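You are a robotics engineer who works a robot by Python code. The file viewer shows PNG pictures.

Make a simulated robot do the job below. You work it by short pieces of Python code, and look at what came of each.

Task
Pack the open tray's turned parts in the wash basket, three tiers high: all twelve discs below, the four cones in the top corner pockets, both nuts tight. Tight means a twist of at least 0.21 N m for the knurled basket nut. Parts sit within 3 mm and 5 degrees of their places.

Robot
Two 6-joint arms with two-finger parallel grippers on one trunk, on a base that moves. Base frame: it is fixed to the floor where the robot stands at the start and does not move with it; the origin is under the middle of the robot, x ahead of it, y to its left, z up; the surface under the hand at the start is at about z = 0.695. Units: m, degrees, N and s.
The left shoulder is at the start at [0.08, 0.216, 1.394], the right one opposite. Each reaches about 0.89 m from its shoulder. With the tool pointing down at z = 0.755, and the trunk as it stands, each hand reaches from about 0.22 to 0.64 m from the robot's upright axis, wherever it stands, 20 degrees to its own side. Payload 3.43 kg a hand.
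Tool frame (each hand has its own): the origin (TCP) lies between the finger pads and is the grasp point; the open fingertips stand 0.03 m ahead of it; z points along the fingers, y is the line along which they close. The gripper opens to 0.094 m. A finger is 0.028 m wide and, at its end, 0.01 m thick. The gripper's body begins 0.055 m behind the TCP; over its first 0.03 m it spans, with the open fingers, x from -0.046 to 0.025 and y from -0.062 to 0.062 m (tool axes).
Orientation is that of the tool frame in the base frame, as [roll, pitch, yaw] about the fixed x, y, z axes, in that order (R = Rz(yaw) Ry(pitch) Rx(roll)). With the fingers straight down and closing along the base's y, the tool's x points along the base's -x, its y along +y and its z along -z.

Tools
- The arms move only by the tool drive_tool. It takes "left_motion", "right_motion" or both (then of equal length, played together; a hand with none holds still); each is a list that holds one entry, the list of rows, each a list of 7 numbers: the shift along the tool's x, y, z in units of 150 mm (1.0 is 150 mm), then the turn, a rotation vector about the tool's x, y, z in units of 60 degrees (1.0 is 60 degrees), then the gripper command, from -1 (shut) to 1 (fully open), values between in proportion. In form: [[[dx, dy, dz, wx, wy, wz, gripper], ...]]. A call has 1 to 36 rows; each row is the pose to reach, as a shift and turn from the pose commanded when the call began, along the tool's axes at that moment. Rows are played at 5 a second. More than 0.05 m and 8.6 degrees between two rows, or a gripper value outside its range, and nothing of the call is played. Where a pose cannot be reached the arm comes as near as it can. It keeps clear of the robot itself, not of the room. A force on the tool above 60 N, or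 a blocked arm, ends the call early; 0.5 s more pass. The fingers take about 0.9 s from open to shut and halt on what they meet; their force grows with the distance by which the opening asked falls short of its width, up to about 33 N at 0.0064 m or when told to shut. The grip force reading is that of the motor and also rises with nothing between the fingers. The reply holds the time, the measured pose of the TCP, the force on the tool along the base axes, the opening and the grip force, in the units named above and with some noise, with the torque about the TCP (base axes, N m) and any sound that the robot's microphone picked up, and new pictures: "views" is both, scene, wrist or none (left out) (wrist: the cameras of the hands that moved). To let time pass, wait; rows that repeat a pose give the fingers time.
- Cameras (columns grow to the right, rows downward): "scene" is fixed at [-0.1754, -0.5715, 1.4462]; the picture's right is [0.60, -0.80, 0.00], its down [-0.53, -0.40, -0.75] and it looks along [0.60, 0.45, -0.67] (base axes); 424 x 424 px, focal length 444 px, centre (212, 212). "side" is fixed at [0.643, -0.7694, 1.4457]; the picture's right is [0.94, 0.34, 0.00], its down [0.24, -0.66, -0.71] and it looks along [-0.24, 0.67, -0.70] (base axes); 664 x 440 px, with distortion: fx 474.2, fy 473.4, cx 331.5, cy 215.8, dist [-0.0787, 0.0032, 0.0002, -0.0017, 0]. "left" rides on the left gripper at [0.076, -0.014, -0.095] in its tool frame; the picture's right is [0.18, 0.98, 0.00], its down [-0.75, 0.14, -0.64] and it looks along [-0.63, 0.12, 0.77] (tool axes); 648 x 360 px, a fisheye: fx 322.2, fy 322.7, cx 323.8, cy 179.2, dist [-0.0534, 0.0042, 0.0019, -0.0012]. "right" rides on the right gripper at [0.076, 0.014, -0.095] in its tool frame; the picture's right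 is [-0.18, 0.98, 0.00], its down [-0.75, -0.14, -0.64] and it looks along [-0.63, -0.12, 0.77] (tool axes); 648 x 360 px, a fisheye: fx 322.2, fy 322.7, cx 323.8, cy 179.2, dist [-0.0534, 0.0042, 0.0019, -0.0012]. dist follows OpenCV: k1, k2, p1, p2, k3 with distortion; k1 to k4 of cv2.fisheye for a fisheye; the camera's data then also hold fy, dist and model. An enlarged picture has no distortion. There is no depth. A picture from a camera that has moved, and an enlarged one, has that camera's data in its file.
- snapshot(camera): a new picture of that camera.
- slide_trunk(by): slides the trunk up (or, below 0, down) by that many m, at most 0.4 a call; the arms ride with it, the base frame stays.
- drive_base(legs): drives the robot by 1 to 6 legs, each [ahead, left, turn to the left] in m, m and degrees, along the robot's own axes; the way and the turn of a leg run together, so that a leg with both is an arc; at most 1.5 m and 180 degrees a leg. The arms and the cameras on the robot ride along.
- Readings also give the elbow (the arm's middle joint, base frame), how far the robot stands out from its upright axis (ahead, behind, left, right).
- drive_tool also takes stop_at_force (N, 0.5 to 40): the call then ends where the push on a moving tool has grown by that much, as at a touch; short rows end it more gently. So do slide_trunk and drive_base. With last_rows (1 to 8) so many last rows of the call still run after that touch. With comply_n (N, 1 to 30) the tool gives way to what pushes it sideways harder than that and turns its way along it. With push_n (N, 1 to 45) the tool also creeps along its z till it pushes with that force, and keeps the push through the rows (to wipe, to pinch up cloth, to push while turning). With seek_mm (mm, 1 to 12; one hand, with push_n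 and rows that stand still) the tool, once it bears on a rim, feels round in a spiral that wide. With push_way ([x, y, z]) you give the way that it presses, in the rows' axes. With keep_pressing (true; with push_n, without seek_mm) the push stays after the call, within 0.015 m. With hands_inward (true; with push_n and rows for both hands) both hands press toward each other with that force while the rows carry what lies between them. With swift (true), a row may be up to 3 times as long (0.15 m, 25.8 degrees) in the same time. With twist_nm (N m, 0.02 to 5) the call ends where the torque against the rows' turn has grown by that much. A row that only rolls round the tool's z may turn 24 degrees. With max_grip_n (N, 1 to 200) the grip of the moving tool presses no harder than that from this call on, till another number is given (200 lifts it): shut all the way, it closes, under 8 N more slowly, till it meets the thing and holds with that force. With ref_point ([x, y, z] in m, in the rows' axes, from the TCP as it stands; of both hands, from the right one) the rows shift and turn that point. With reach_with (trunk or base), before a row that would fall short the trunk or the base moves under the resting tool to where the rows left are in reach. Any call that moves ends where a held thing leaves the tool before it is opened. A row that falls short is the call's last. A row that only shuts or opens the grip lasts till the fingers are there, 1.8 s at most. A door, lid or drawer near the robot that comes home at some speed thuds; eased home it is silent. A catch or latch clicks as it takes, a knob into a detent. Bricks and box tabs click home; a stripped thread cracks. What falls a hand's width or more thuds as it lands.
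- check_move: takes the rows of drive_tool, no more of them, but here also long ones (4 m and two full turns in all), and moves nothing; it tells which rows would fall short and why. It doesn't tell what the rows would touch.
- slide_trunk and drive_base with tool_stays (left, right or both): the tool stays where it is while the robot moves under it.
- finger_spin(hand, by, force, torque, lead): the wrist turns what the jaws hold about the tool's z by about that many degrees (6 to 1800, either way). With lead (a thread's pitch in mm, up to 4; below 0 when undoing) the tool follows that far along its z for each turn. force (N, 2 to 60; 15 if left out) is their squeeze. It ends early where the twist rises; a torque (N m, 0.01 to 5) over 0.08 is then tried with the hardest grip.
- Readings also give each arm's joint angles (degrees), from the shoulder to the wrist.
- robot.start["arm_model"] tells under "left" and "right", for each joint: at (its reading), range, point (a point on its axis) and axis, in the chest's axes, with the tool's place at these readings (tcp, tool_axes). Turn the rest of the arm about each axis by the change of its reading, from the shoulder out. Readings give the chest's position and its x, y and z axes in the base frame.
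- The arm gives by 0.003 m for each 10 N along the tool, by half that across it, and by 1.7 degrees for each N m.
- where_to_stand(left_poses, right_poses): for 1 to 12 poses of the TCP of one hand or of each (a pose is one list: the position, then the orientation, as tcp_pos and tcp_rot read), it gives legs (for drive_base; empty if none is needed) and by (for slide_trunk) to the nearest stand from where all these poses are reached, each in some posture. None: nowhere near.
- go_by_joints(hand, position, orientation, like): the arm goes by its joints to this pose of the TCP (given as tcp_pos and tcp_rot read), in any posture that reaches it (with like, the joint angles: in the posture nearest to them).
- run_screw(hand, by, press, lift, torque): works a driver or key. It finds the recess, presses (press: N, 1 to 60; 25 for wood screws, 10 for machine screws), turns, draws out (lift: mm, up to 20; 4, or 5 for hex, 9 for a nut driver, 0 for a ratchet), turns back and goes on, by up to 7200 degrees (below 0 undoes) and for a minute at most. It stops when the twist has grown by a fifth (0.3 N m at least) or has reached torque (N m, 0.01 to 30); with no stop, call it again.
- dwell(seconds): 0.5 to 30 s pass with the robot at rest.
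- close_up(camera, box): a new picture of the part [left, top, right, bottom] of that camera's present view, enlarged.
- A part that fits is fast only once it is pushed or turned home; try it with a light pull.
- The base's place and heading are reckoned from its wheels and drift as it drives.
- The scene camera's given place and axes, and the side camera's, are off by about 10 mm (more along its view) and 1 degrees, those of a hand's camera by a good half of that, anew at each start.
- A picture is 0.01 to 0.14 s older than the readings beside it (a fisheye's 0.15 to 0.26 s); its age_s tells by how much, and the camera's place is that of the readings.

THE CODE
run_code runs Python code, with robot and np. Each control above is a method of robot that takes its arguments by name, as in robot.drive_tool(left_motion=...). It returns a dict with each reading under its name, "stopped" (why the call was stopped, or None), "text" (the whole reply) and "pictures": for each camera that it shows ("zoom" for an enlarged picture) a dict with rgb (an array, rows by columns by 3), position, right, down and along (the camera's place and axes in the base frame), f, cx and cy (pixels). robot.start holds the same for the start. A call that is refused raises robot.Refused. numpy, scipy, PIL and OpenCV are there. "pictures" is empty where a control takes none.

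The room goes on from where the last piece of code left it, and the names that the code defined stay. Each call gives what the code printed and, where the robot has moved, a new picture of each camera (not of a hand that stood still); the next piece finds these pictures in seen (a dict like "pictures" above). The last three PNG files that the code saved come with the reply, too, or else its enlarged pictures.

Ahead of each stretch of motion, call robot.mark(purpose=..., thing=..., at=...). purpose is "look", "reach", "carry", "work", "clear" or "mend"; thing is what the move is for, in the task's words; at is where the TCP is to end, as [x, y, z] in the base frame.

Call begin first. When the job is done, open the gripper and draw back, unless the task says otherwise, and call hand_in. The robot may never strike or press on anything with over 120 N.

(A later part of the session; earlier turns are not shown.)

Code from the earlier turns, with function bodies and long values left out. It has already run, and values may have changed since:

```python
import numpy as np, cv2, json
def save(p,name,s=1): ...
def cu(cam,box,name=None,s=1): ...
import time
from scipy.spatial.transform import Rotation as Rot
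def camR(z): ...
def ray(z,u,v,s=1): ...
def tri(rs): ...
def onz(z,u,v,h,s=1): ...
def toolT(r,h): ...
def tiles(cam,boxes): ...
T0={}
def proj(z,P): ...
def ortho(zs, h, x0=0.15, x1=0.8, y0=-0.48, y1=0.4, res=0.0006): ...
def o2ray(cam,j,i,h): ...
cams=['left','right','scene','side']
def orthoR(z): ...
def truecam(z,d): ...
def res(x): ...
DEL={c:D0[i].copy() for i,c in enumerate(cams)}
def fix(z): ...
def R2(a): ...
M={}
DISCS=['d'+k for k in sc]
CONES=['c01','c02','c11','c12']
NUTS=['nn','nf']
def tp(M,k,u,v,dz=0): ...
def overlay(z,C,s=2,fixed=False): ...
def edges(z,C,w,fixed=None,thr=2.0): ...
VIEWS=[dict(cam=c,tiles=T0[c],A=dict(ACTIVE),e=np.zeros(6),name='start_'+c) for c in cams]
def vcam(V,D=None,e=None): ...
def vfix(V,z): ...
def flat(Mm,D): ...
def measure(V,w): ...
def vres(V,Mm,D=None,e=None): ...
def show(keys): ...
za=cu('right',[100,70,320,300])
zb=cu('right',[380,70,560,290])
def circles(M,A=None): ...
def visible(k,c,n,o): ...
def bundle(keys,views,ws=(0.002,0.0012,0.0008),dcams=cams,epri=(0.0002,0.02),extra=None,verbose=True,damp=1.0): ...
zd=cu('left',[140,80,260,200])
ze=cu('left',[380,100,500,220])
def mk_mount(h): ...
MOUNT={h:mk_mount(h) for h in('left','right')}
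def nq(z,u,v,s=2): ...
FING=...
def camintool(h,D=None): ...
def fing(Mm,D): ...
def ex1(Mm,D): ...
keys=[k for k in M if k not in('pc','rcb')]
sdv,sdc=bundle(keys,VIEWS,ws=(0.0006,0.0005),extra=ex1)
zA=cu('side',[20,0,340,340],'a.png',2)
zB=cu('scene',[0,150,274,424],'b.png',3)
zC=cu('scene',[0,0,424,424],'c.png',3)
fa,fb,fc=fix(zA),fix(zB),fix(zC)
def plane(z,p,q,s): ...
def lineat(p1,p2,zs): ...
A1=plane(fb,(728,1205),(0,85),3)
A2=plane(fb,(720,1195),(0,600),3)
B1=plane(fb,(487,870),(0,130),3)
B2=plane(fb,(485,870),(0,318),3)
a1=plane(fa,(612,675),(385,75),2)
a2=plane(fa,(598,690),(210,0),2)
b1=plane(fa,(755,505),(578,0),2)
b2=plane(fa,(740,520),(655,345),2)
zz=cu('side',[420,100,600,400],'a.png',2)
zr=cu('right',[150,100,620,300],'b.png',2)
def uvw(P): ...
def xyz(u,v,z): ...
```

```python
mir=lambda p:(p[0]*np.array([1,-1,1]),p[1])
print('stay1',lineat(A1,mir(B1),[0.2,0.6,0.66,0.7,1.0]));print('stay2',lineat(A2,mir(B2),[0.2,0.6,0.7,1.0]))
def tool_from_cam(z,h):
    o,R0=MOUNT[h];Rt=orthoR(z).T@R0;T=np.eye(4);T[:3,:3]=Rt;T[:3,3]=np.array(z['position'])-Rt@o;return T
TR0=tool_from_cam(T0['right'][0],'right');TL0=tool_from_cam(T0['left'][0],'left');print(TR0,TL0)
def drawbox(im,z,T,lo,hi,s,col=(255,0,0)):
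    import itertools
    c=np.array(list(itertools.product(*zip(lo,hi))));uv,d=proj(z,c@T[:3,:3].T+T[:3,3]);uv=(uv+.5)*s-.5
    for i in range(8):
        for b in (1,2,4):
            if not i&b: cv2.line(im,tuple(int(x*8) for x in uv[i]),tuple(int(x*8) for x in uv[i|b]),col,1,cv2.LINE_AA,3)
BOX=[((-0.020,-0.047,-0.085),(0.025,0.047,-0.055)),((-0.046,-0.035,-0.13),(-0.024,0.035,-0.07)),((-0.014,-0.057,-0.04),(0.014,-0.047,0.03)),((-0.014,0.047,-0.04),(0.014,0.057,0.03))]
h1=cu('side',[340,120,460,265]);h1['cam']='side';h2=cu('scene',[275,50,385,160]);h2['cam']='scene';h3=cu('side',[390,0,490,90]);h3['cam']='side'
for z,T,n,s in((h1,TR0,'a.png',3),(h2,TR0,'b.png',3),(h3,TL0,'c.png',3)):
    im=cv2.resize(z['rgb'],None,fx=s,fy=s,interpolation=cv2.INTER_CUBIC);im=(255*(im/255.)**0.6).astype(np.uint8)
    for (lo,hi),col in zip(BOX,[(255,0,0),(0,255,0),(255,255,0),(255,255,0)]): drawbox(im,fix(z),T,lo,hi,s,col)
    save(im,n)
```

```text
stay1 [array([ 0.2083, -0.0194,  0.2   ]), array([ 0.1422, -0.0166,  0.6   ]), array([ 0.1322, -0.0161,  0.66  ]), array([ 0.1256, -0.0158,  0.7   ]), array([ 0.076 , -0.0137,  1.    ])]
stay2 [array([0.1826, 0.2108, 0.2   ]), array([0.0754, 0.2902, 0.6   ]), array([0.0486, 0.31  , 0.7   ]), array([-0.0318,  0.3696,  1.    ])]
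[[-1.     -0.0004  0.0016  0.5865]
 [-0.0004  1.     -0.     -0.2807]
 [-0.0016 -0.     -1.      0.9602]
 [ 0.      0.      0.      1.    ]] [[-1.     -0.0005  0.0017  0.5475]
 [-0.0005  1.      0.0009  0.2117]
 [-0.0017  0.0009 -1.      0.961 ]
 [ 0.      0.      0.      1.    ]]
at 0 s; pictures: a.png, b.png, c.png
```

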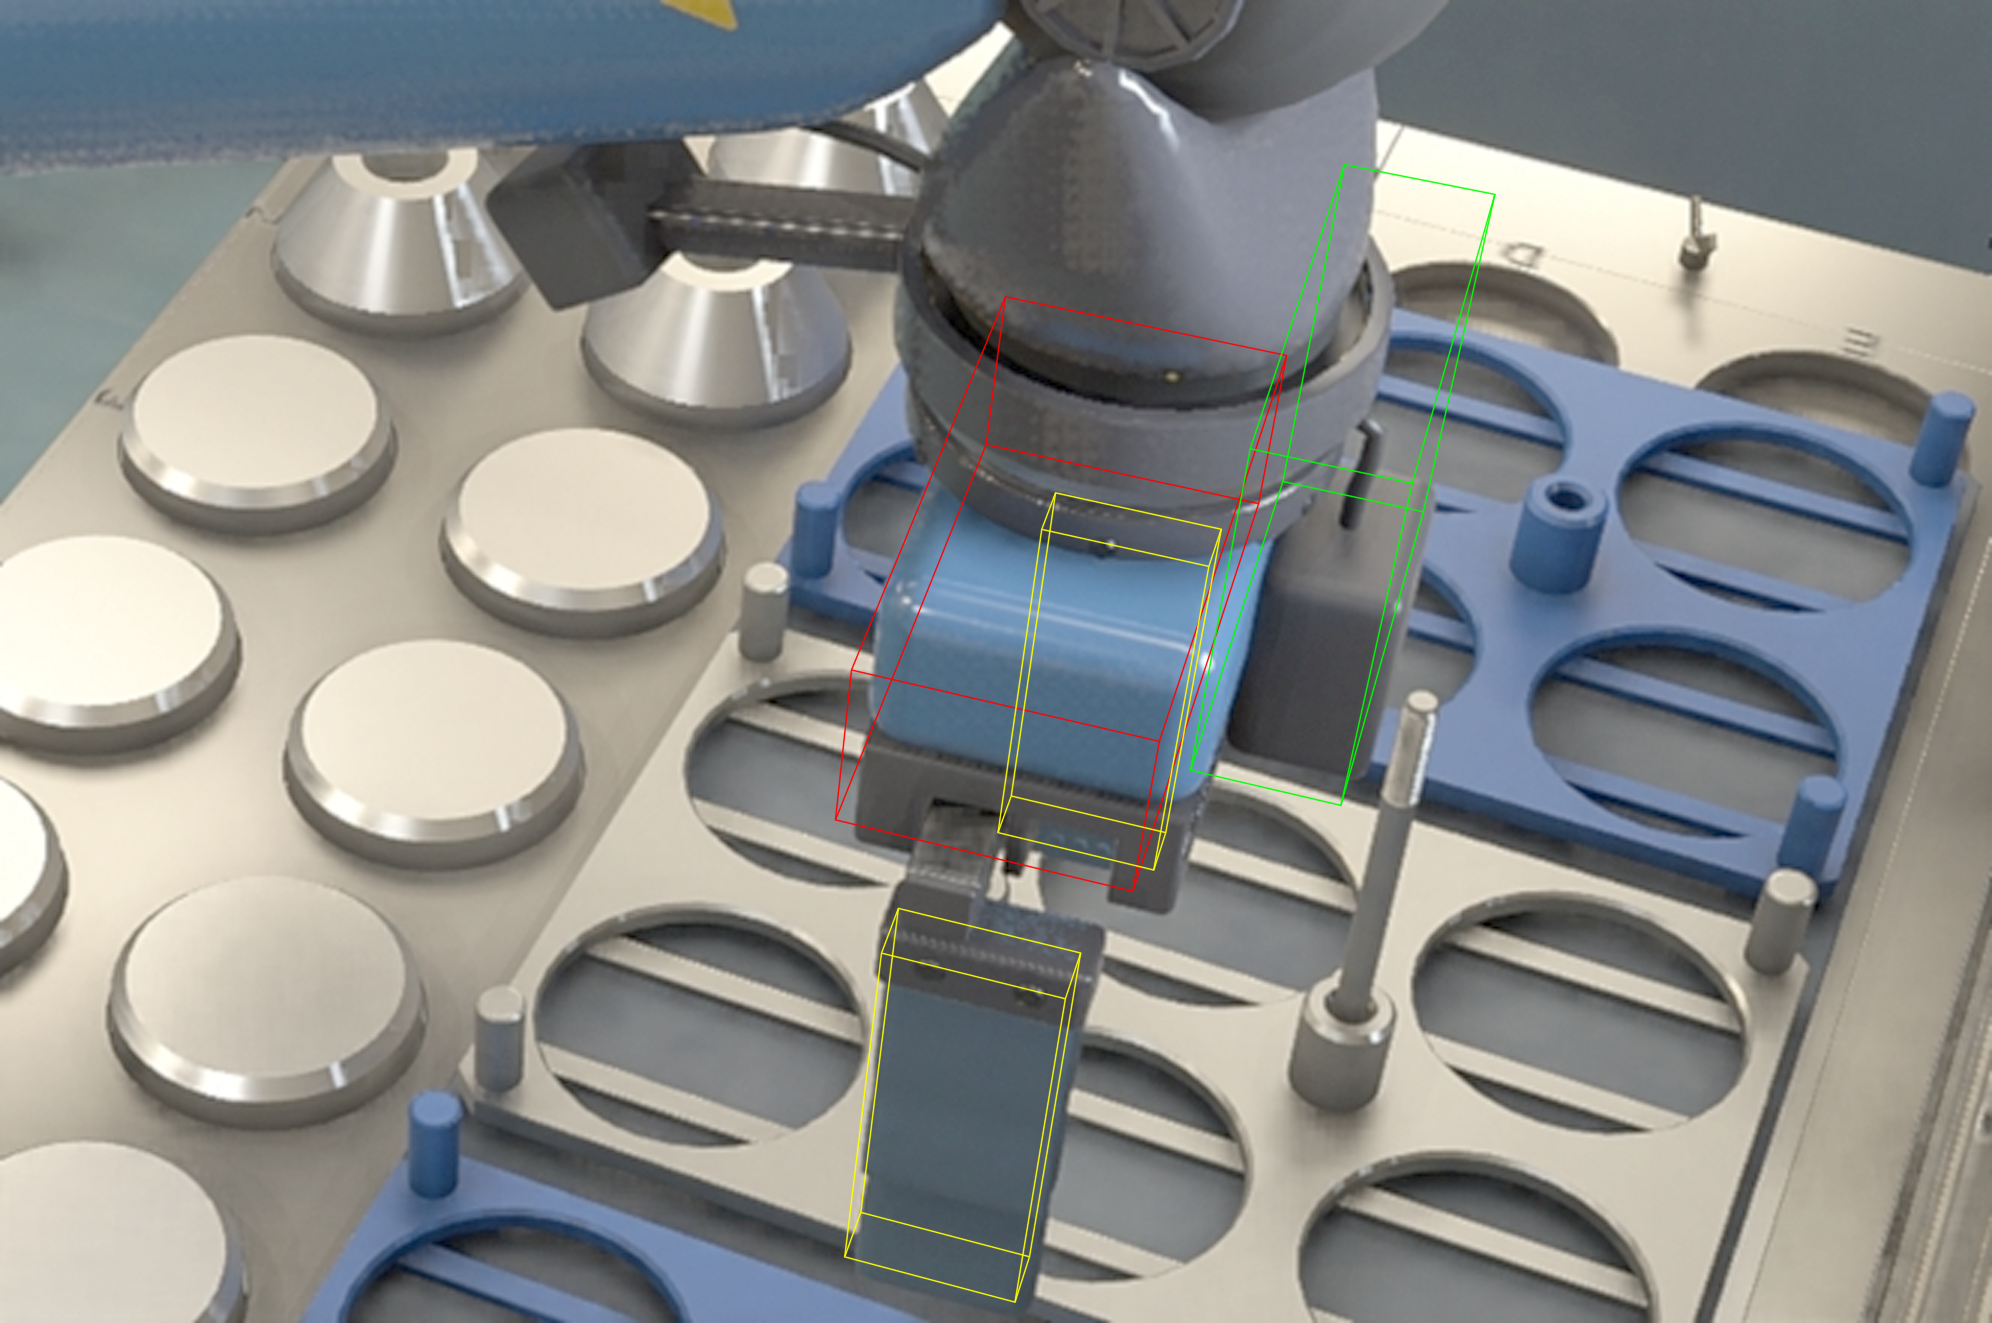

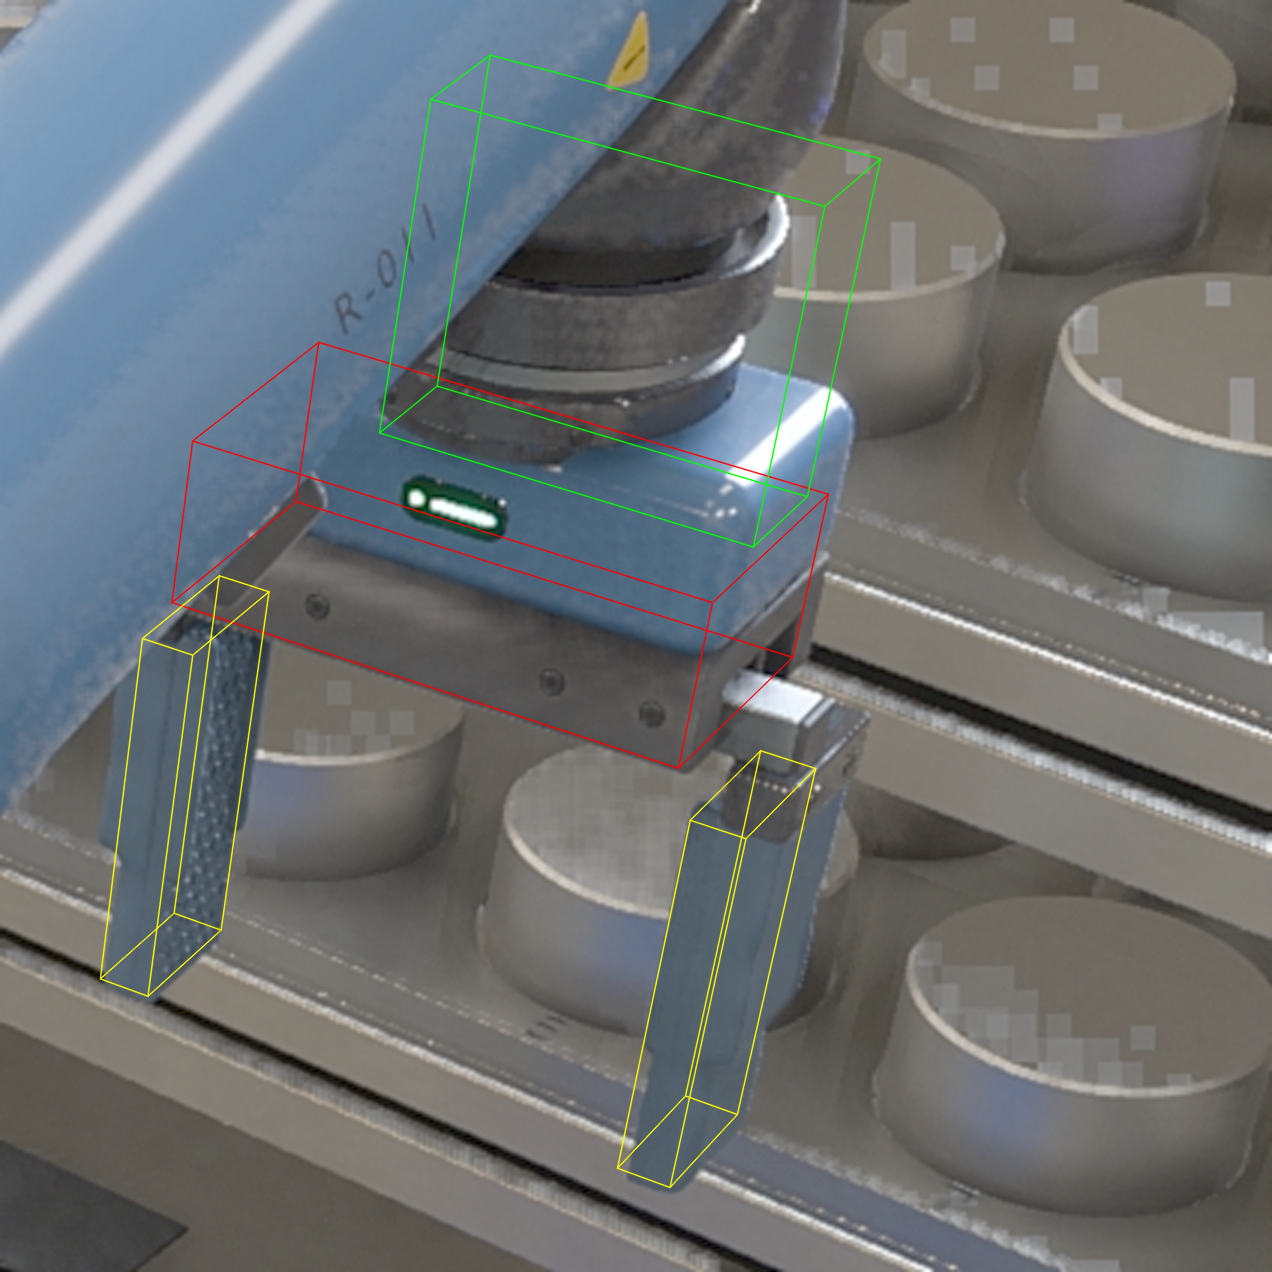

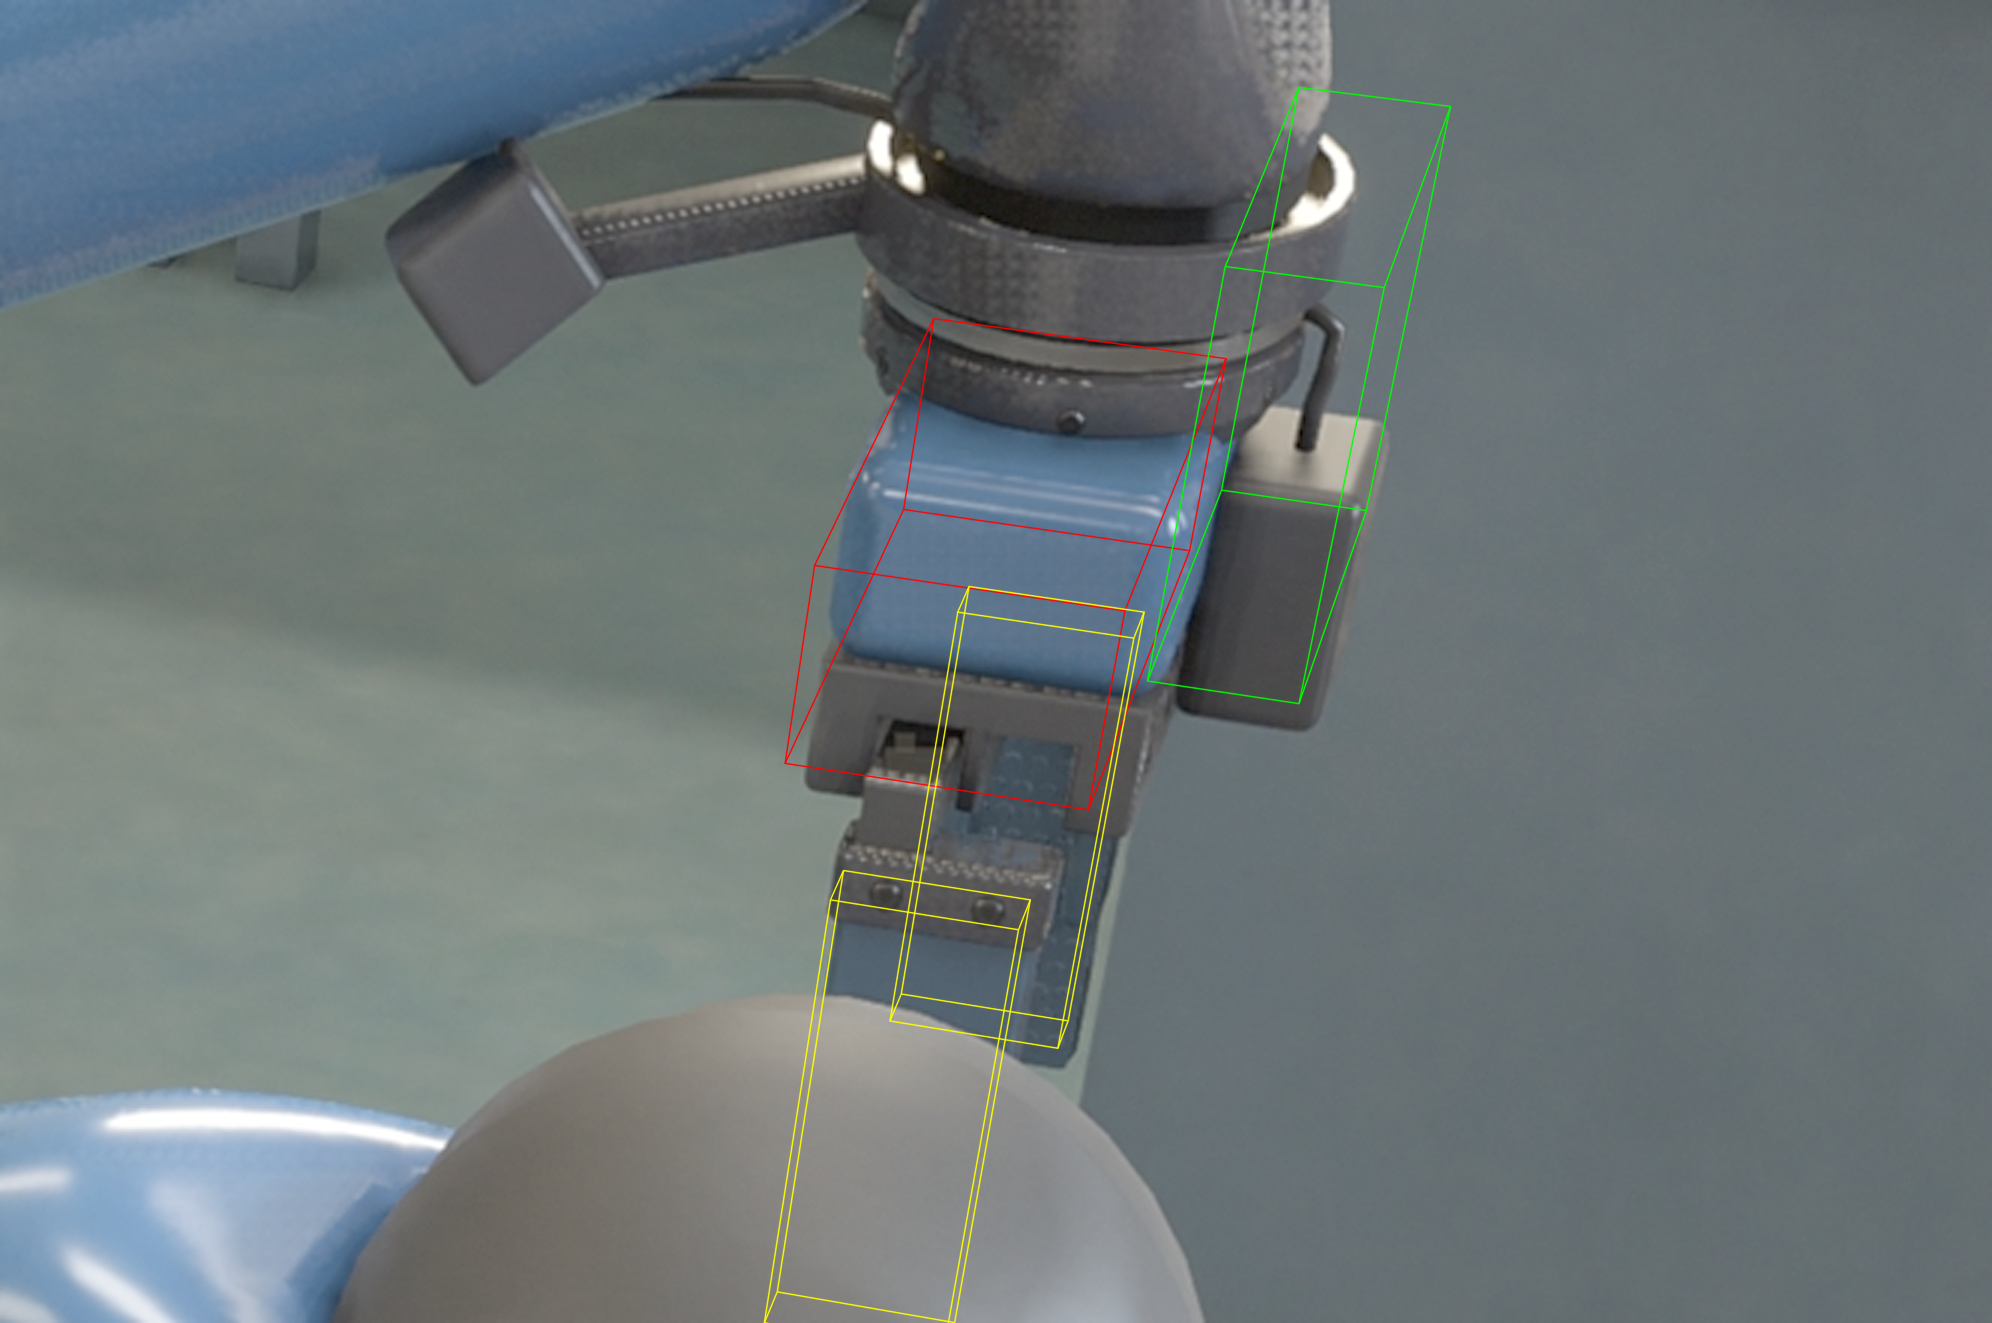

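```python
print('side sym 1',lineat(a1,mir(b2),[0.2,0.66,1.0]),'\n',lineat(a1,mir(b1),[0.2,0.66,1.0]),'\n',lineat(a2,mir(b1),[0.2,0.66,1.0]),'\n',lineat(a2,mir(b2),[0.2,0.66,1.0]))
for n,p in (('A1',A1),('A2',A2),('B1',mir(B1)),('B2',mir(B2))):
    for m,q in (('a1',a1),('a2',a2),('b1',mir(b1)),('b2',mir(b2))):
        print(n,m,*lineat(p,q,[0.2,0.66,1.0]))
def Tdown(p,yaw):
    # yaw 0: fingers close along base y, camera toward the robot
    T=np.eye(4);T[:3,:3]=Rot.from_euler('z',yaw).as_matrix()@np.diag([-1.,1,-1]);T[:3,3]=p;return T
def rowof(Tc,T,g):
    d=Tc[:3,:3].T@(T[:3,3]-Tc[:3,3]);w=Rot.from_matrix(Tc[:3,:3].T@T[:3,:3]).as_rotvec()
    return [*map(float,d/0.15),*map(float,np.degrees(w)/60),float(g)]
def chk(h,Tc,Ts):
    r=robot.check_move(**{h+'_motion':[[rowof(Tc,T,1) for T in Ts]]});return r
r=chk('right',TR0,[Tdown([0.193,-0.39,0.85],0)]);print(r)
r=chk('right',TR0,[Tdown([0.213,-0.194,0.85],0)]);print(r['text'])
r=chk('right',TR0,[Tdown([0.22,-0.096,0.85],0)]);print(r['text'])
r=chk('right',TR0,[Tdown([0.24,0.04,0.85],0)]);print(r['text'])
r=chk('right',TR0,[Tdown([0.628,-0.013,0.87],0)]);print(r['text'])
r=chk('right',TR0,[Tdown([0.628,-0.013,0.80],0)]);print(r['text'])
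r=chk('right',TR0,[Tdown([0.45,-0.2,1.0],0)]);print(r['text'])
r=chk('right',TR0,[Tdown([0.45,-0.2,1.04],0)]);print(r['text'])
```

```text
side sym 1 [array([ 0.1784, -0.1838,  0.2   ]), array([ 0.0785, -0.1263,  0.66  ]), array([ 0.0046, -0.0837,  1.    ])] 
 [array([ 0.1793, -0.1847,  0.2   ]), array([ 0.105 , -0.1533,  0.66  ]), array([ 0.0501, -0.13  ,  1.    ])] 
 [array([ 0.1893, -0.1716,  0.2   ]), array([ 0.0858, -0.1785,  0.66  ]), array([ 0.0092, -0.1836,  1.    ])] 
 [array([ 0.1895, -0.1718,  0.2   ]), array([ 0.0538, -0.153 ,  0.66  ]), array([-0.0464, -0.1392,  1.    ])]
A1 a1 [ 0.1628 -0.1678  0.2   ] [ 0.0937 -0.1417  0.66  ] [ 0.0426 -0.1224  1.    ]
A1 a2 [ 0.167  -0.1539  0.2   ] [ 0.083  -0.1763  0.66  ] [ 0.0209 -0.1929  1.    ]
A1 b1 [ 0.1429 -0.2324  0.2   ] [ 0.0801 -0.186   0.66  ] [ 0.0336 -0.1517  1.    ]
A1 b2 [ 0.1476 -0.2174  0.2   ] [ 0.1084 -0.0937  0.66  ] [ 0.0795 -0.0022  1.    ]
A2 a1 [ 0.1744 -0.1796  0.2   ] [ 0.0508 -0.0982  0.66  ] [-0.0405 -0.038   1.    ]
A2 a2 [ 0.1748 -0.16    0.2   ] [ 0.0497 -0.1498  0.66  ] [-0.0427 -0.1422  1.    ]
A2 b1 [ 0.1741 -0.1916  0.2   ] [ 0.0481 -0.2279  0.66  ] [-0.0451 -0.2547  1.    ]
A2 b2 [ 0.1742 -0.1884  0.2   ] [ 0.0496 -0.1577  0.66  ] [-0.0425 -0.1349  1.    ]
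B1 a1 [ 0.2909 -0.2981  0.2   ] [ 0.2021 -0.252   0.66  ] [ 0.1365 -0.2178  1.    ]
B1 a2 [ 0.2733 -0.2386  0.2   ] [ 0.2096 -0.2773  0.66  ] [ 0.1625 -0.3058  1.    ]
B1 b1 [ 0.2355 -0.1111  0.2   ] [ 0.1539 -0.0893  0.66  ] [ 0.0936 -0.0731  1.    ]
B1 b2 [ 0.2379 -0.1191  0.2   ] [ 0.1438 -0.0552  0.66  ] [ 0.0743 -0.0079  1.    ]
B2 a1 [ 0.2689 -0.2757  0.2   ] [ 0.1477 -0.1967  0.66  ] [ 0.0582 -0.1383  1.    ]
B2 a2 [ 0.2605 -0.2284  0.2   ] [ 0.1542 -0.2331  0.66  ] [ 0.0756 -0.2365  1.    ]
B2 b1 [ 0.2389 -0.1067  0.2   ] [ 0.1334 -0.116   0.66  ] [ 0.0555 -0.123   1.    ]
B2 b2 [ 0.2406 -0.1162  0.2   ] [ 0.1261 -0.0744  0.66  ] [ 0.0414 -0.0436  1.    ]
{'stopped': None, 'text': "right hand would fall short: row 1 (row 1: the arm would meet the robot's body; short by 0.097 m and 0.0 degrees; no clear posture reaches the last pose from here; it does with the base 0.0 m ahead and 0.1 to the left; with reach_with the robot looks for a place from which the rows are in reach)", 'right hand would fall short': "row 1 (row 1: the arm would meet the robot's body; short by 0.097 m and 0.0 degrees; no clear posture reaches the last pose from here; it does with the base 0.0 m ahead and 0.1 to the left; with reach_with the robot looks for a place from which the rows are in reach)", 'pictures': {}}
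every row is in reach
every row is in reach
every row is in reach
every row is in reach
right hand would fall short: row 1 (row 1: the arm is stretched; short by 0.029 m and 0.0 degrees; the last pose is in reach with the trunk moved by -0.15 m; with reach_with the robot looks for a place from which the rows are in reach)
right hand would fall short: row 1 (row 1: joint 5 at its end (1 is at the shoulder); short by 0.124 m and 0.0 degrees; the last pose is in reach with the trunk moved by 0.1 m; with reach_with the robot looks for a place from which the rows are in reach)
right hand would fall short: row 1 (row 1: joint 5 at its end (1 is at the shoulder); short by 0.146 m and 0.0 degrees; no clear posture reaches the last pose from here; it does with the base -0.2 m ahead and 0.0 to the left; it does with the tool turned by [21.0, -21.0, 0.0] degrees about the base axes; with reach_with the robot looks for a place from which the rows are in reach)
at 0 s; pictures: scene, side
```

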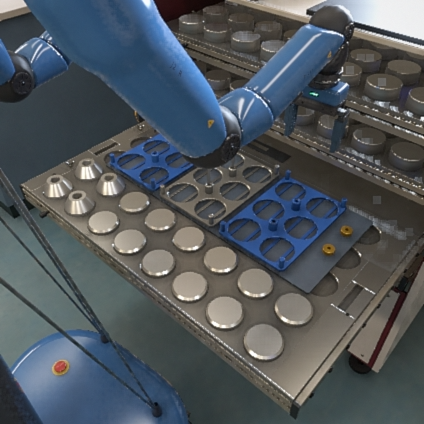

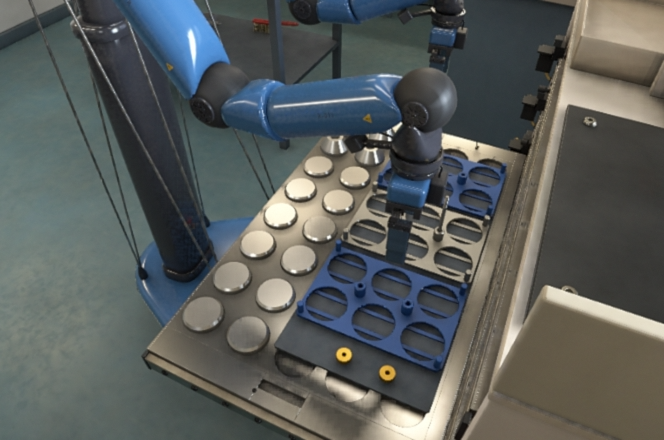

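```python
def code(r):
    t=r['text']
    if 'every row' in t: return '.'
    return 'B' if "robot's body" in t else 'S' if 'stretched' in t else 'W' if 'joint 5' in t else 'J' if 'joint' in t else 'O' if 'other' in t else '?'
t=time.time()
ys=np.arange(0.15,-0.56,-0.05)
for zt in (0.80,0.90):
    print('z',zt,'  y:',' '.join('%5.2f'%y for y in ys))
    for x in (0.34,0.30,0.26,0.23,0.20,0.17):
        print('x %.2f      '%x,' '.join('%5s'%code(chk('right',TR0,[Tdown([0.4,y if y<-0.1 else -0.1,zt],-0.1),Tdown([x,y,zt],-0.1)])) for y in ys))
print(time.time()-t)
```

```text
z 0.8   y:  0.15  0.10  0.05 -0.00 -0.05 -0.10 -0.15 -0.20 -0.25 -0.30 -0.35 -0.40 -0.45 -0.50 -0.55
x 0.34           .     .     .     .     .     .     .     .     .     .     .     .     .     .     .
x 0.30           B     .     .     .     .     .     .     .     .     .     .     .     .     .     .
x 0.26           B     B     .     .     .     .     .     .     .     B     B     B     .     .     .
x 0.23           B     B     .     .     .     .     .     .     .     B     B     B     .     .     .
x 0.20           B     B     B     .     .     .     .     .     B     B     B     B     B     .     .
x 0.17           B     B     B     B     B     B     B     .     B     B     B     B     B     .     .
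z 0.9   y:  0.15  0.10  0.05 -0.00 -0.05 -0.10 -0.15 -0.20 -0.25 -0.30 -0.35 -0.40 -0.45 -0.50 -0.55
x 0.34           O     .     .     .     .     .     .     .     .     .     .     .     .     .     .
x 0.30           O     .     .     .     .     .     .     .     .     .     .     .     .     .     .
x 0.26           B     B     .     .     .     .     .     .     .     B     B     B     .     .     .
x 0.23           B     B     .     .     .     .     .     .     .     B     B     B     .     .     .
x 0.20           B     B     B     .     .     .     .     .     B     B     B     B     B     .     .
x 0.17           B     B     B     B     B     B     B     .     B     B     B     B     B     .     .
59.90623712539673
at 0 s; pictures: scene, side
```

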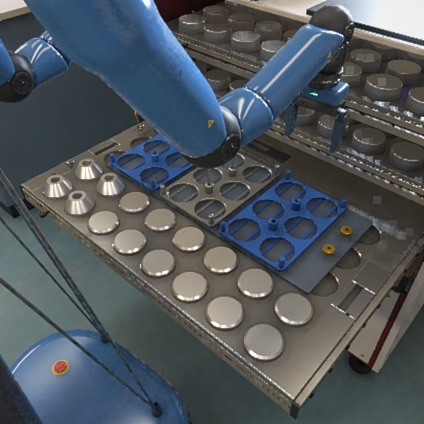

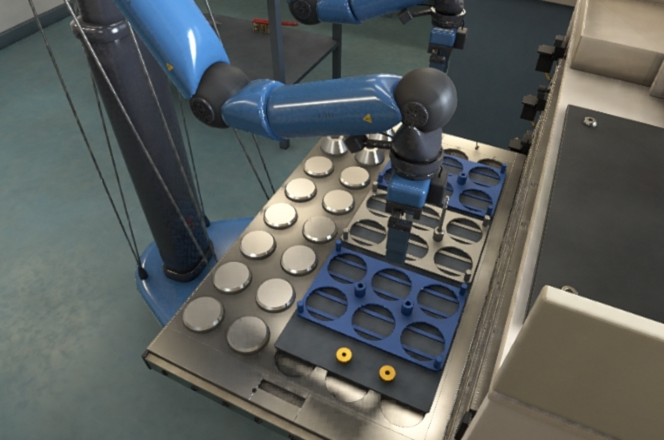

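```python
LA,LB,LW=0.3642,0.3199,0.205
def arm(h,p,base,zs):
    bx,by,th=base;q=R2(-th)@(np.array(p[:2])-[bx,by]);s=1 if h=='left' else -1
    d=q-[0.0796,s*0.2157];rho=np.hypot(*d);psi=np.arctan2(d[1],d[0]);dz=zs-p[2]-LW;c=np.hypot(rho,dz)
    ang=np.arccos(np.clip((LA**2+c*c-LB**2)/(2*LA*c),-1,1));up=np.arctan2(rho,dz)-ang;er=LA*np.sin(up)
    el=np.array([0.0796+er*np.cos(psi),s*0.2157+er*np.sin(psi),zs-LA*np.cos(up)])
    pitch=np.degrees(np.arctan2(p[2]+LW-el[2],rho-er))
    return dict(q=q,c=c,psi=np.degrees(psi)*-s,el=el,pitch=pitch,s=s)
def marg(h,p,base,zs):
    a=arm(h,p,base,zs);m=[0.672-a['c'],(25-a['pitch'])*0.005,(57-a['psi'])*0.004,a['q'][0]-0.195 if abs(a['q'][1])<0.4 else 1]
    e=a['el'];m.append(max(e[1]*a['s']-0.176,e[0]-0.15))
    return min(m)
def pk(i,j,z): return xyz(i*M['px'],j*M['py']/2,z)
def P(k,z): return np.array([M[k+'x'],M[k+'y'],z])
def staygap(base):
    g=[]
    for p in ((0.094,-0.142),(0.154,0.089),(0.144,0.055),(0.133,0.116)):
        w=R2(base[2])@p+base[:2];g.append(0.1825+(w[1]+0.4919)*0.1072-w[0])
    return min(g)
def evalstand(base,zs,parts=('d','c','t','n')):
    out={}
    H=('left','right')
    pm={(h,i,j):marg(h,pk(i,j,0.739),base,zs) for h in H for i in(-1,0,1) for j in(-1,1)}
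    dm={(h,k):min(marg(h,P(k,0.722),base,zs),marg(h,P(k,0.77),base,zs)) for h in H for k in DISCS+CONES}
    def assign(items,pocks,pm):
        from scipy.optimize import linear_sum_assignment as lsa
        W=np.array([[max(min(dm[h,k],pm[h,i,j]) for h in H) for (i,j) in pocks] for k in items])
        a,b=lsa(np.exp(-np.clip(W,-0.1,0.1)*200));return W[a,b].min()
    out['d']=assign(DISCS,[(i,j) for i in(-1,0,1) for j in(-1,1)]*2,pm)
    pm3={(h,i,j):marg(h,pk(i,j,0.807),base,zs+0.03) for h in H for i in(-1,1) for j in(-1,1)}
    out['c']=assign(CONES,[(i,j) for i in(-1,1) for j in(-1,1)],pm3)
    out['t']=min(max(min(marg(h,P(k,0.73),base,zs),marg(h,P('S',0.76),base,zs)) for h in H) for k in 'LR')
    out['n']=min(min(marg('right',P(k,0.73),base,zs) for k in NUTS),marg('right',xyz(0.0475,0,0.83),base,zs))
    out['g']=staygap(np.array(base))-0.015
    return out
resu=[]
for bx in np.arange(0,0.1,0.0125):
    for by in np.arange(-0.25,0.26,0.025):
        for th in np.radians(np.arange(-30,31,5)):
            if staygap(np.array([bx,by,th]))<0.02: continue
            o=evalstand((bx,by,th),1.25);resu.append((bx,by,np.degrees(th),o))
for sel in ('dctng','dtg','ctng'):
    print(sel)
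    for r in sorted(resu,key=lambda r:-min(r[3][k] for k in sel))[:8]: print('%.3f %.3f %.0f'%r[:3],{k:round(float(v)*1000) for k,v in r[3].items()})
```

```text
dctng
0.038 -0.225 5 {'d': 5, 'c': 17, 't': 52, 'n': 10, 'g': 24}
0.025 -0.175 0 {'d': 5, 'c': 5, 't': 38, 'n': 9, 'g': 32}
0.038 -0.200 5 {'d': 3, 'c': 17, 't': 42, 'n': 24, 'g': 27}
0.025 -0.150 0 {'d': -1, 'c': 1, 't': 29, 'n': 21, 'g': 35}
0.038 -0.175 5 {'d': -2, 'c': 12, 't': 43, 'n': 38, 'g': 29}
0.038 -0.175 0 {'d': 2, 'c': -3, 't': 48, 'n': 19, 'g': 20}
0.025 -0.225 5 {'d': -3, 'c': 13, 't': 42, 'n': 1, 'g': 36}
0.025 -0.200 0 {'d': -1, 'c': 12, 't': 50, 'n': -4, 'g': 29}
dtg
0.025 -0.050 -15 {'d': 20, 'c': -51, 't': 22, 'n': 6, 'g': 23}
0.025 -0.025 -20 {'d': 18, 'c': -69, 't': 24, 'n': -10, 'g': 21}
0.025 -0.000 -20 {'d': 16, 'c': -71, 't': 17, 'n': -15, 'g': 23}
0.000 0.025 -30 {'d': 18, 'c': -82, 't': 12, 'n': -78, 'g': 45}
0.013 0.025 -30 {'d': 12, 'c': -93, 't': 20, 'n': -68, 'g': 33}
0.025 -0.050 -20 {'d': 12, 'c': -81, 't': 40, 'n': -12, 'g': 18}
0.038 -0.025 -15 {'d': 12, 'c': -58, 't': 38, 'n': 18, 'g': 13}
0.025 -0.100 -10 {'d': 12, 'c': -38, 't': 34, 'n': 6, 'g': 24}
ctng
0.013 -0.025 25 {'d': -117, 'c': 33, 't': 38, 'n': 30, 'g': 50}
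0.000 -0.025 25 {'d': -126, 'c': 29, 't': 29, 'n': 35, 'g': 63}
0.050 -0.025 15 {'d': -107, 'c': 28, 't': 29, 'n': 30, 'g': 28}
0.025 -0.050 25 {'d': -120, 'c': 27, 't': 32, 'n': 28, 'g': 35}
0.013 -0.075 30 {'d': -144, 'c': 27, 't': 27, 'n': 29, 'g': 39}
0.013 -0.050 30 {'d': -99, 'c': 26, 't': 41, 'n': 26, 'g': 42}
0.025 -0.000 15 {'d': -107, 'c': 25, 't': 25, 'n': 38, 'g': 56}
0.000 -0.000 20 {'d': -103, 'c': 29, 't': 25, 'n': 41, 'g': 72}
at 0 s; pictures: none, as the robot has not moved
```

```python
TC0={'left':TL0,'right':TR0}
def emu(h,p,yaw,base,zs):
    q=R2(-base[2])@(np.array(p[:2])-base[:2]);pp=np.r_[q,p[2]+1.3946-zs];s=1 if h=='left' else -1
    via=[0.42,pp[1] if pp[1]*s>0.1 else 0.1*s,min(pp[2],0.9)]
    return code(chk(h,TC0[h],[Tdown(via,yaw-base[2]),Tdown(pp,yaw-base[2])]))
a=M['Sa']
for base in [(0.04,-0.19,5),(0.04,-0.21,5),(0.04,-0.23,5),(0.045,-0.21,8),(0.035,-0.21,2),(0.05,-0.21,5)]:
    b=np.array([base[0],base[1],np.radians(base[2])]);zs=1.24
    s=''
    for h,k in (('right','d06'),('left','d06'),('right','d08'),('right','d07'),('left','d05'),('left','d04'),('left','d03'),('left','c02'),('left','c01')):
        s+=f" {h[0]}{k}:"+''.join(emu(h,P(k,z),a,b,zs) for z in (0.722,0.77))
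    print(base,s,'gap %.3f'%staygap(b),'c far',[round(arm('left',pk(1,j,0.739),b,zs)['c'],3) for j in(1,-1)],'R mid',round(arm('right',pk(0,-1,0.739),b,zs)['c'],3),'rod',round(arm('right',xyz(0.0475,0,0.83),b,1.275)['c'],3))
```

```text
(0.04, -0.19, 5)  rd06:.. ld06:.. rd08:.. rd07:.. ld05:.. ld04:.. ld03:.. lc02:.. lc01:.. gap 0.040 c far [np.float64(0.659), np.float64(0.664)] R mid 0.612 rod 0.649
(0.04, -0.21, 5)  rd06:.. ld06:.. rd08:.. rd07:.. ld05:.. ld04:.. ld03:.. lc02:.. lc01:.. gap 0.038 c far [np.float64(0.658), np.float64(0.66)] R mid 0.622 rod 0.66
(0.04, -0.23, 5)  rd06:.. ld06:.. rd08:.. rd07:.. ld05:.. ld04:.. ld03:.. lc02:.. lc01:.. gap 0.036 c far [np.float64(0.657), np.float64(0.657)] R mid 0.633 rod 0.671
(0.045, -0.21, 8)  rd06:.. ld06:.. rd08:.. rd07:.. ld05:.. ld04:.. ld03:.. lc02:.. lc01:.. gap 0.039 c far [np.float64(0.664), np.float64(0.666)] R mid 0.609 rod 0.645
(0.035, -0.21, 2)  rd06:.. ld06:.. rd08:.. rd07:.. ld05:.. ld04:.. ld03:.. lc02:.. lc01:.. gap 0.037 c far [np.float64(0.652), np.float64(0.654)] R mid 0.636 rod 0.675
(0.05, -0.21, 5)  rd06:.. ld06:.. rd08:.. rd07:.. ld05:.. ld04:.. ld03:.. lc02:.. lc01:.. gap 0.028 c far [np.float64(0.649), np.float64(0.651)] R mid 0.615 rod 0.652
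at 0 s; pictures: scene, side
```

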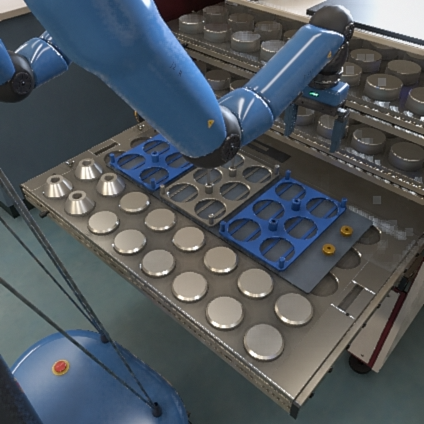

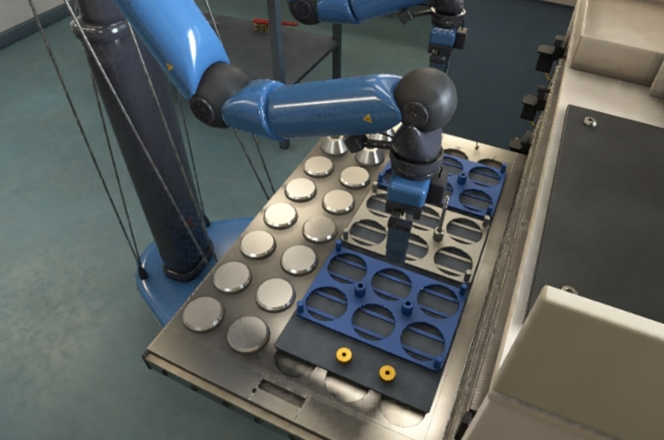

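```python
from scipy.spatial.transform import Slerp
CMD={'left':Tdown([0.5476,0.2115,0.9625],0),'right':Tdown([0.5865,-0.2807,0.9625],0)};GR={'left':1.0,'right':1.0}
LOG=[];LAST={}
def gcmd(w): return float(np.clip(2*w/0.094-1,-1,1))
def yawof(T): return np.arctan2(-T[1,0],-T[0,0])
def smoothpath(pts,rad=0.03):
    pts=[np.array(p,float) for p in pts];out=[pts[0]]
    rad=rad if hasattr(rad,'__len__') else [rad]*(len(pts)-2)
    for n,(a,b,c) in enumerate(zip(pts[:-2],pts[1:-1],pts[2:])):
        la,lc=np.linalg.norm(a-b),np.linalg.norm(c-b)
        ra=min(rad[n],la*(0.5 if n>0 else 0.7));rc=min(rad[n],lc*(0.5 if n<len(pts)-3 else 0.7))
        p0=b+(a-b)*ra/la;p2=b+(c-b)*rc/lc
        for t in np.linspace(0,1,15): out.append((1-t)**2*p0+2*t*(1-t)*b+t*t*p2)
    out.append(pts[-1]);out=np.array(out);s=np.r_[0,np.cumsum(np.linalg.norm(np.diff(out,axis=0),axis=1))]
    ss=np.linspace(0,s[-1],max(20,int(s[-1]/0.001)));return np.stack([np.interp(ss,s,out[:,i]) for i in range(3)],1),ss
def timed(pts,rad=0.03,vmax=0.2,acc=0.3,slow0=(0,0.05),slow1=(0,0.05),nmin=2,n=None):
    Pp,ss=smoothpath(pts,rad);ds=ss[1]-ss[0]
    v=np.full(len(ss),vmax);k=np.linalg.norm(np.gradient(np.gradient(Pp,ds,axis=0),ds,axis=0),axis=1)
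    v=np.minimum(v,np.sqrt(0.45/np.maximum(k,1e-6)));v[ss<slow0[0]]=np.minimum(v[ss<slow0[0]],slow0[1]);m=ss>ss[-1]-slow1[0];v[m]=np.minimum(v[m],slow1[1])
    v[0]=v[-1]=0.008
    for i in range(1,len(v)): v[i]=min(v[i],np.sqrt(v[i-1]**2+2*acc*ds))
    for i in range(len(v)-2,-1,-1): v[i]=min(v[i],np.sqrt(v[i+1]**2+2*acc*ds))
    t=np.r_[0,np.cumsum(ds/((v[1:]+v[:-1])/2))];n=n or max(nmin,int(np.ceil(t[-1]/0.2)))
    s=np.interp(np.arange(1,n+1)/n*t[-1],t,ss);return np.stack([np.interp(s,ss,Pp[:,i]) for i in range(3)],1),s/ss[-1]
def sstep(x,a=0,b=1): x=np.clip((x-a)/(b-a),0,1);return x*x*(3-2*x)
def traj(h,pts,R1=None,g=None,turn=(0.1,0.9),gwin=(0.15,0.7),T0_=None,g0=None,**kw):
    Tc=CMD[h] if T0_ is None else T0_;g0=GR[h] if g0 is None else g0
    Ps,f=timed([Tc[:3,3]]+list(pts),**kw)
    R1=Tc[:3,:3] if R1 is None else R1
    sl=Slerp([0,1],Rot.from_matrix([Tc[:3,:3],R1]));out=[]
    for p,x in zip(Ps,f):
        T=np.eye(4);T[:3,:3]=sl(float(sstep(x,*turn))).as_matrix();T[:3,3]=p
        out.append((T,g0 if g is None else (g if x>=gwin[0] else g0)))
    return out
def Rd(yaw): return Tdown([0,0,0],yaw)[:3,:3]
def brief(r,hs=('left','right')):
    s=f"t={r.get('time')} stopped={r['stopped']}"
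    for h in hs:
        if h+'_tcp_pos' in r: s+=f"\n {h}: pos {r[h+'_tcp_pos']} rot {r[h+'_tcp_rot']} F {r[h+'_force']} Tq {r[h+'_ft_torque']} w {r[h+'_width']} gf {r[h+'_grip_force']} j {r[h+'_joint angles']} | meas-cmd {np.round((np.array(r[h+'_tcp_pos'])-CMD[h][:3,3])*1000,1)}"
    known=set(robot.start)
    for k in r:
        if k not in known: s+=f"\n {k}: {r[k]}"
    print(s)
def rows_(tr): 
    n=max(len(v) for v in tr.values())
    return {h+'_motion':[[rowof(CMD[h],T,g) for T,g in (v+[v[-1]]*(n-len(v)))]] for h,v in tr.items()}
def play(tr,check=True,quiet=False,**kw):
    a=rows_(tr)
    if check:
        c=robot.check_move(**a)
        if 'every row' not in c['text']: raise RuntimeError(c['text'])
    r=robot.drive_tool(**a,**kw);LAST['r']=r;LOG.append(r)
    for h,v in tr.items(): CMD[h]=v[-1][0].copy();GR[h]=v[-1][1]
    if not quiet or r['stopped']: brief(r,list(tr))
    return r
BASE=np.array([0.043,-0.20,np.radians(5)])
def inrobot(p): return np.r_[R2(-BASE[2])@(np.array(p[:2])-BASE[:2]),p[2]]
WOPEN=0.086
robot.mark(purpose='reach',thing='discs',at=list(P('d13',0.77)))
tl=traj('left',[[0.47,0.235,0.935],inrobot(P('d13',0.92))],Rd(M['Sa']-BASE[2]),gcmd(WOPEN),n=13,rad=0.08)
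tr=traj('right',[[0.47,-0.257,0.935],inrobot(P('d18',0.92))],Rd(M['Sa']-BASE[2]),gcmd(WOPEN),n=13,rad=0.08)
r=play({'left':tl,'right':tr},views='wrist')
print(r['text'])
for h in('left','right'): print(tool_from_cam(r['pictures'][h],h))
```

```text
t=3.1 stopped=None
 left: pos [0.383, 0.2553, 0.9178] rot [-179.8, -0.2, 169.3] F [-0.1, -1.2, 0.1] Tq [0.02, -0.02, -0.01] w 0.086 gf 0.1 j [7.7, -5.7, 0.0, 119.5, 0.2, -113.9, -18.3] | meas-cmd [-0.  -2.  -2.2]
 right: pos [0.2923, -0.2263, 0.9187] rot [-179.8, -0.1, 169.3] F [-0.1, -0.4, 0.2] Tq [0.02, 0.01, 0.03] w 0.0861 gf 0.1 j [2.6, -21.2, 0.0, 132.7, -0.2, -111.5, 8.0] | meas-cmd [ 1.2 -0.1 -1.3]
 left joints allow a turn about the tool's z of: [150.0, -190.0]
 right joints allow a turn about the tool's z of: [160.0, -180.0]
time: 3.1
left_tcp_pos: [0.383, 0.2553, 0.9178]
left_tcp_rot: [-179.8, -0.2, 169.3]
left_force: [-0.1, -1.2, 0.1]
left_ft_torque: [0.02, -0.02, -0.01]
left_width: 0.086
left_grip_force: 0.1
left_joint angles: [7.7, -5.7, 0.0, 119.5, 0.2, -113.9, -18.3]
left_elbow: [0.0814, 0.215, 1.03]
right_tcp_pos: [0.2923, -0.2263, 0.9187]
right_tcp_rot: [-179.8, -0.1, 169.3]
right_force: [-0.1, -0.4, 0.2]
right_ft_torque: [0.02, 0.01, 0.03]
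right_width: 0.0861
right_grip_force: 0.1
right_joint angles: [2.6, -21.2, 0.0, 132.7, -0.2, -111.5, 8.0]
right_elbow: [-0.0177, -0.2104, 1.0417]
left joints allow a turn about the tool's z of: [150.0, -190.0]
right joints allow a turn about the tool's z of: [160.0, -180.0]
trunk travel left (down, up): [-0.725, 0.115]
robot x, y, heading: [0.0025, -0.0003, 0.1]
stands out: [0.432, 0.332, 0.316, 0.304]
chest position: [0.0004, 0.0012, 1.3946]
chest axes: [[1.0, 0.0, -0.0003], [0.0, 1.0, 0.0], [0.0003, 0.0, 1.0]]
[[-0.9826  0.1859  0.0008  0.3837]
 [ 0.1859  0.9826 -0.0044  0.2575]
 [-0.0016 -0.0042 -1.      0.9184]
 [ 0.      0.      0.      1.    ]]
[[-0.9832  0.1826  0.0009  0.2934]
 [ 0.1826  0.9832 -0.004  -0.226 ]
 [-0.0016 -0.0038 -1.      0.9189]
 [ 0.      0.      0.      1.    ]]
at 3 s; pictures: scene, right, left, side
```

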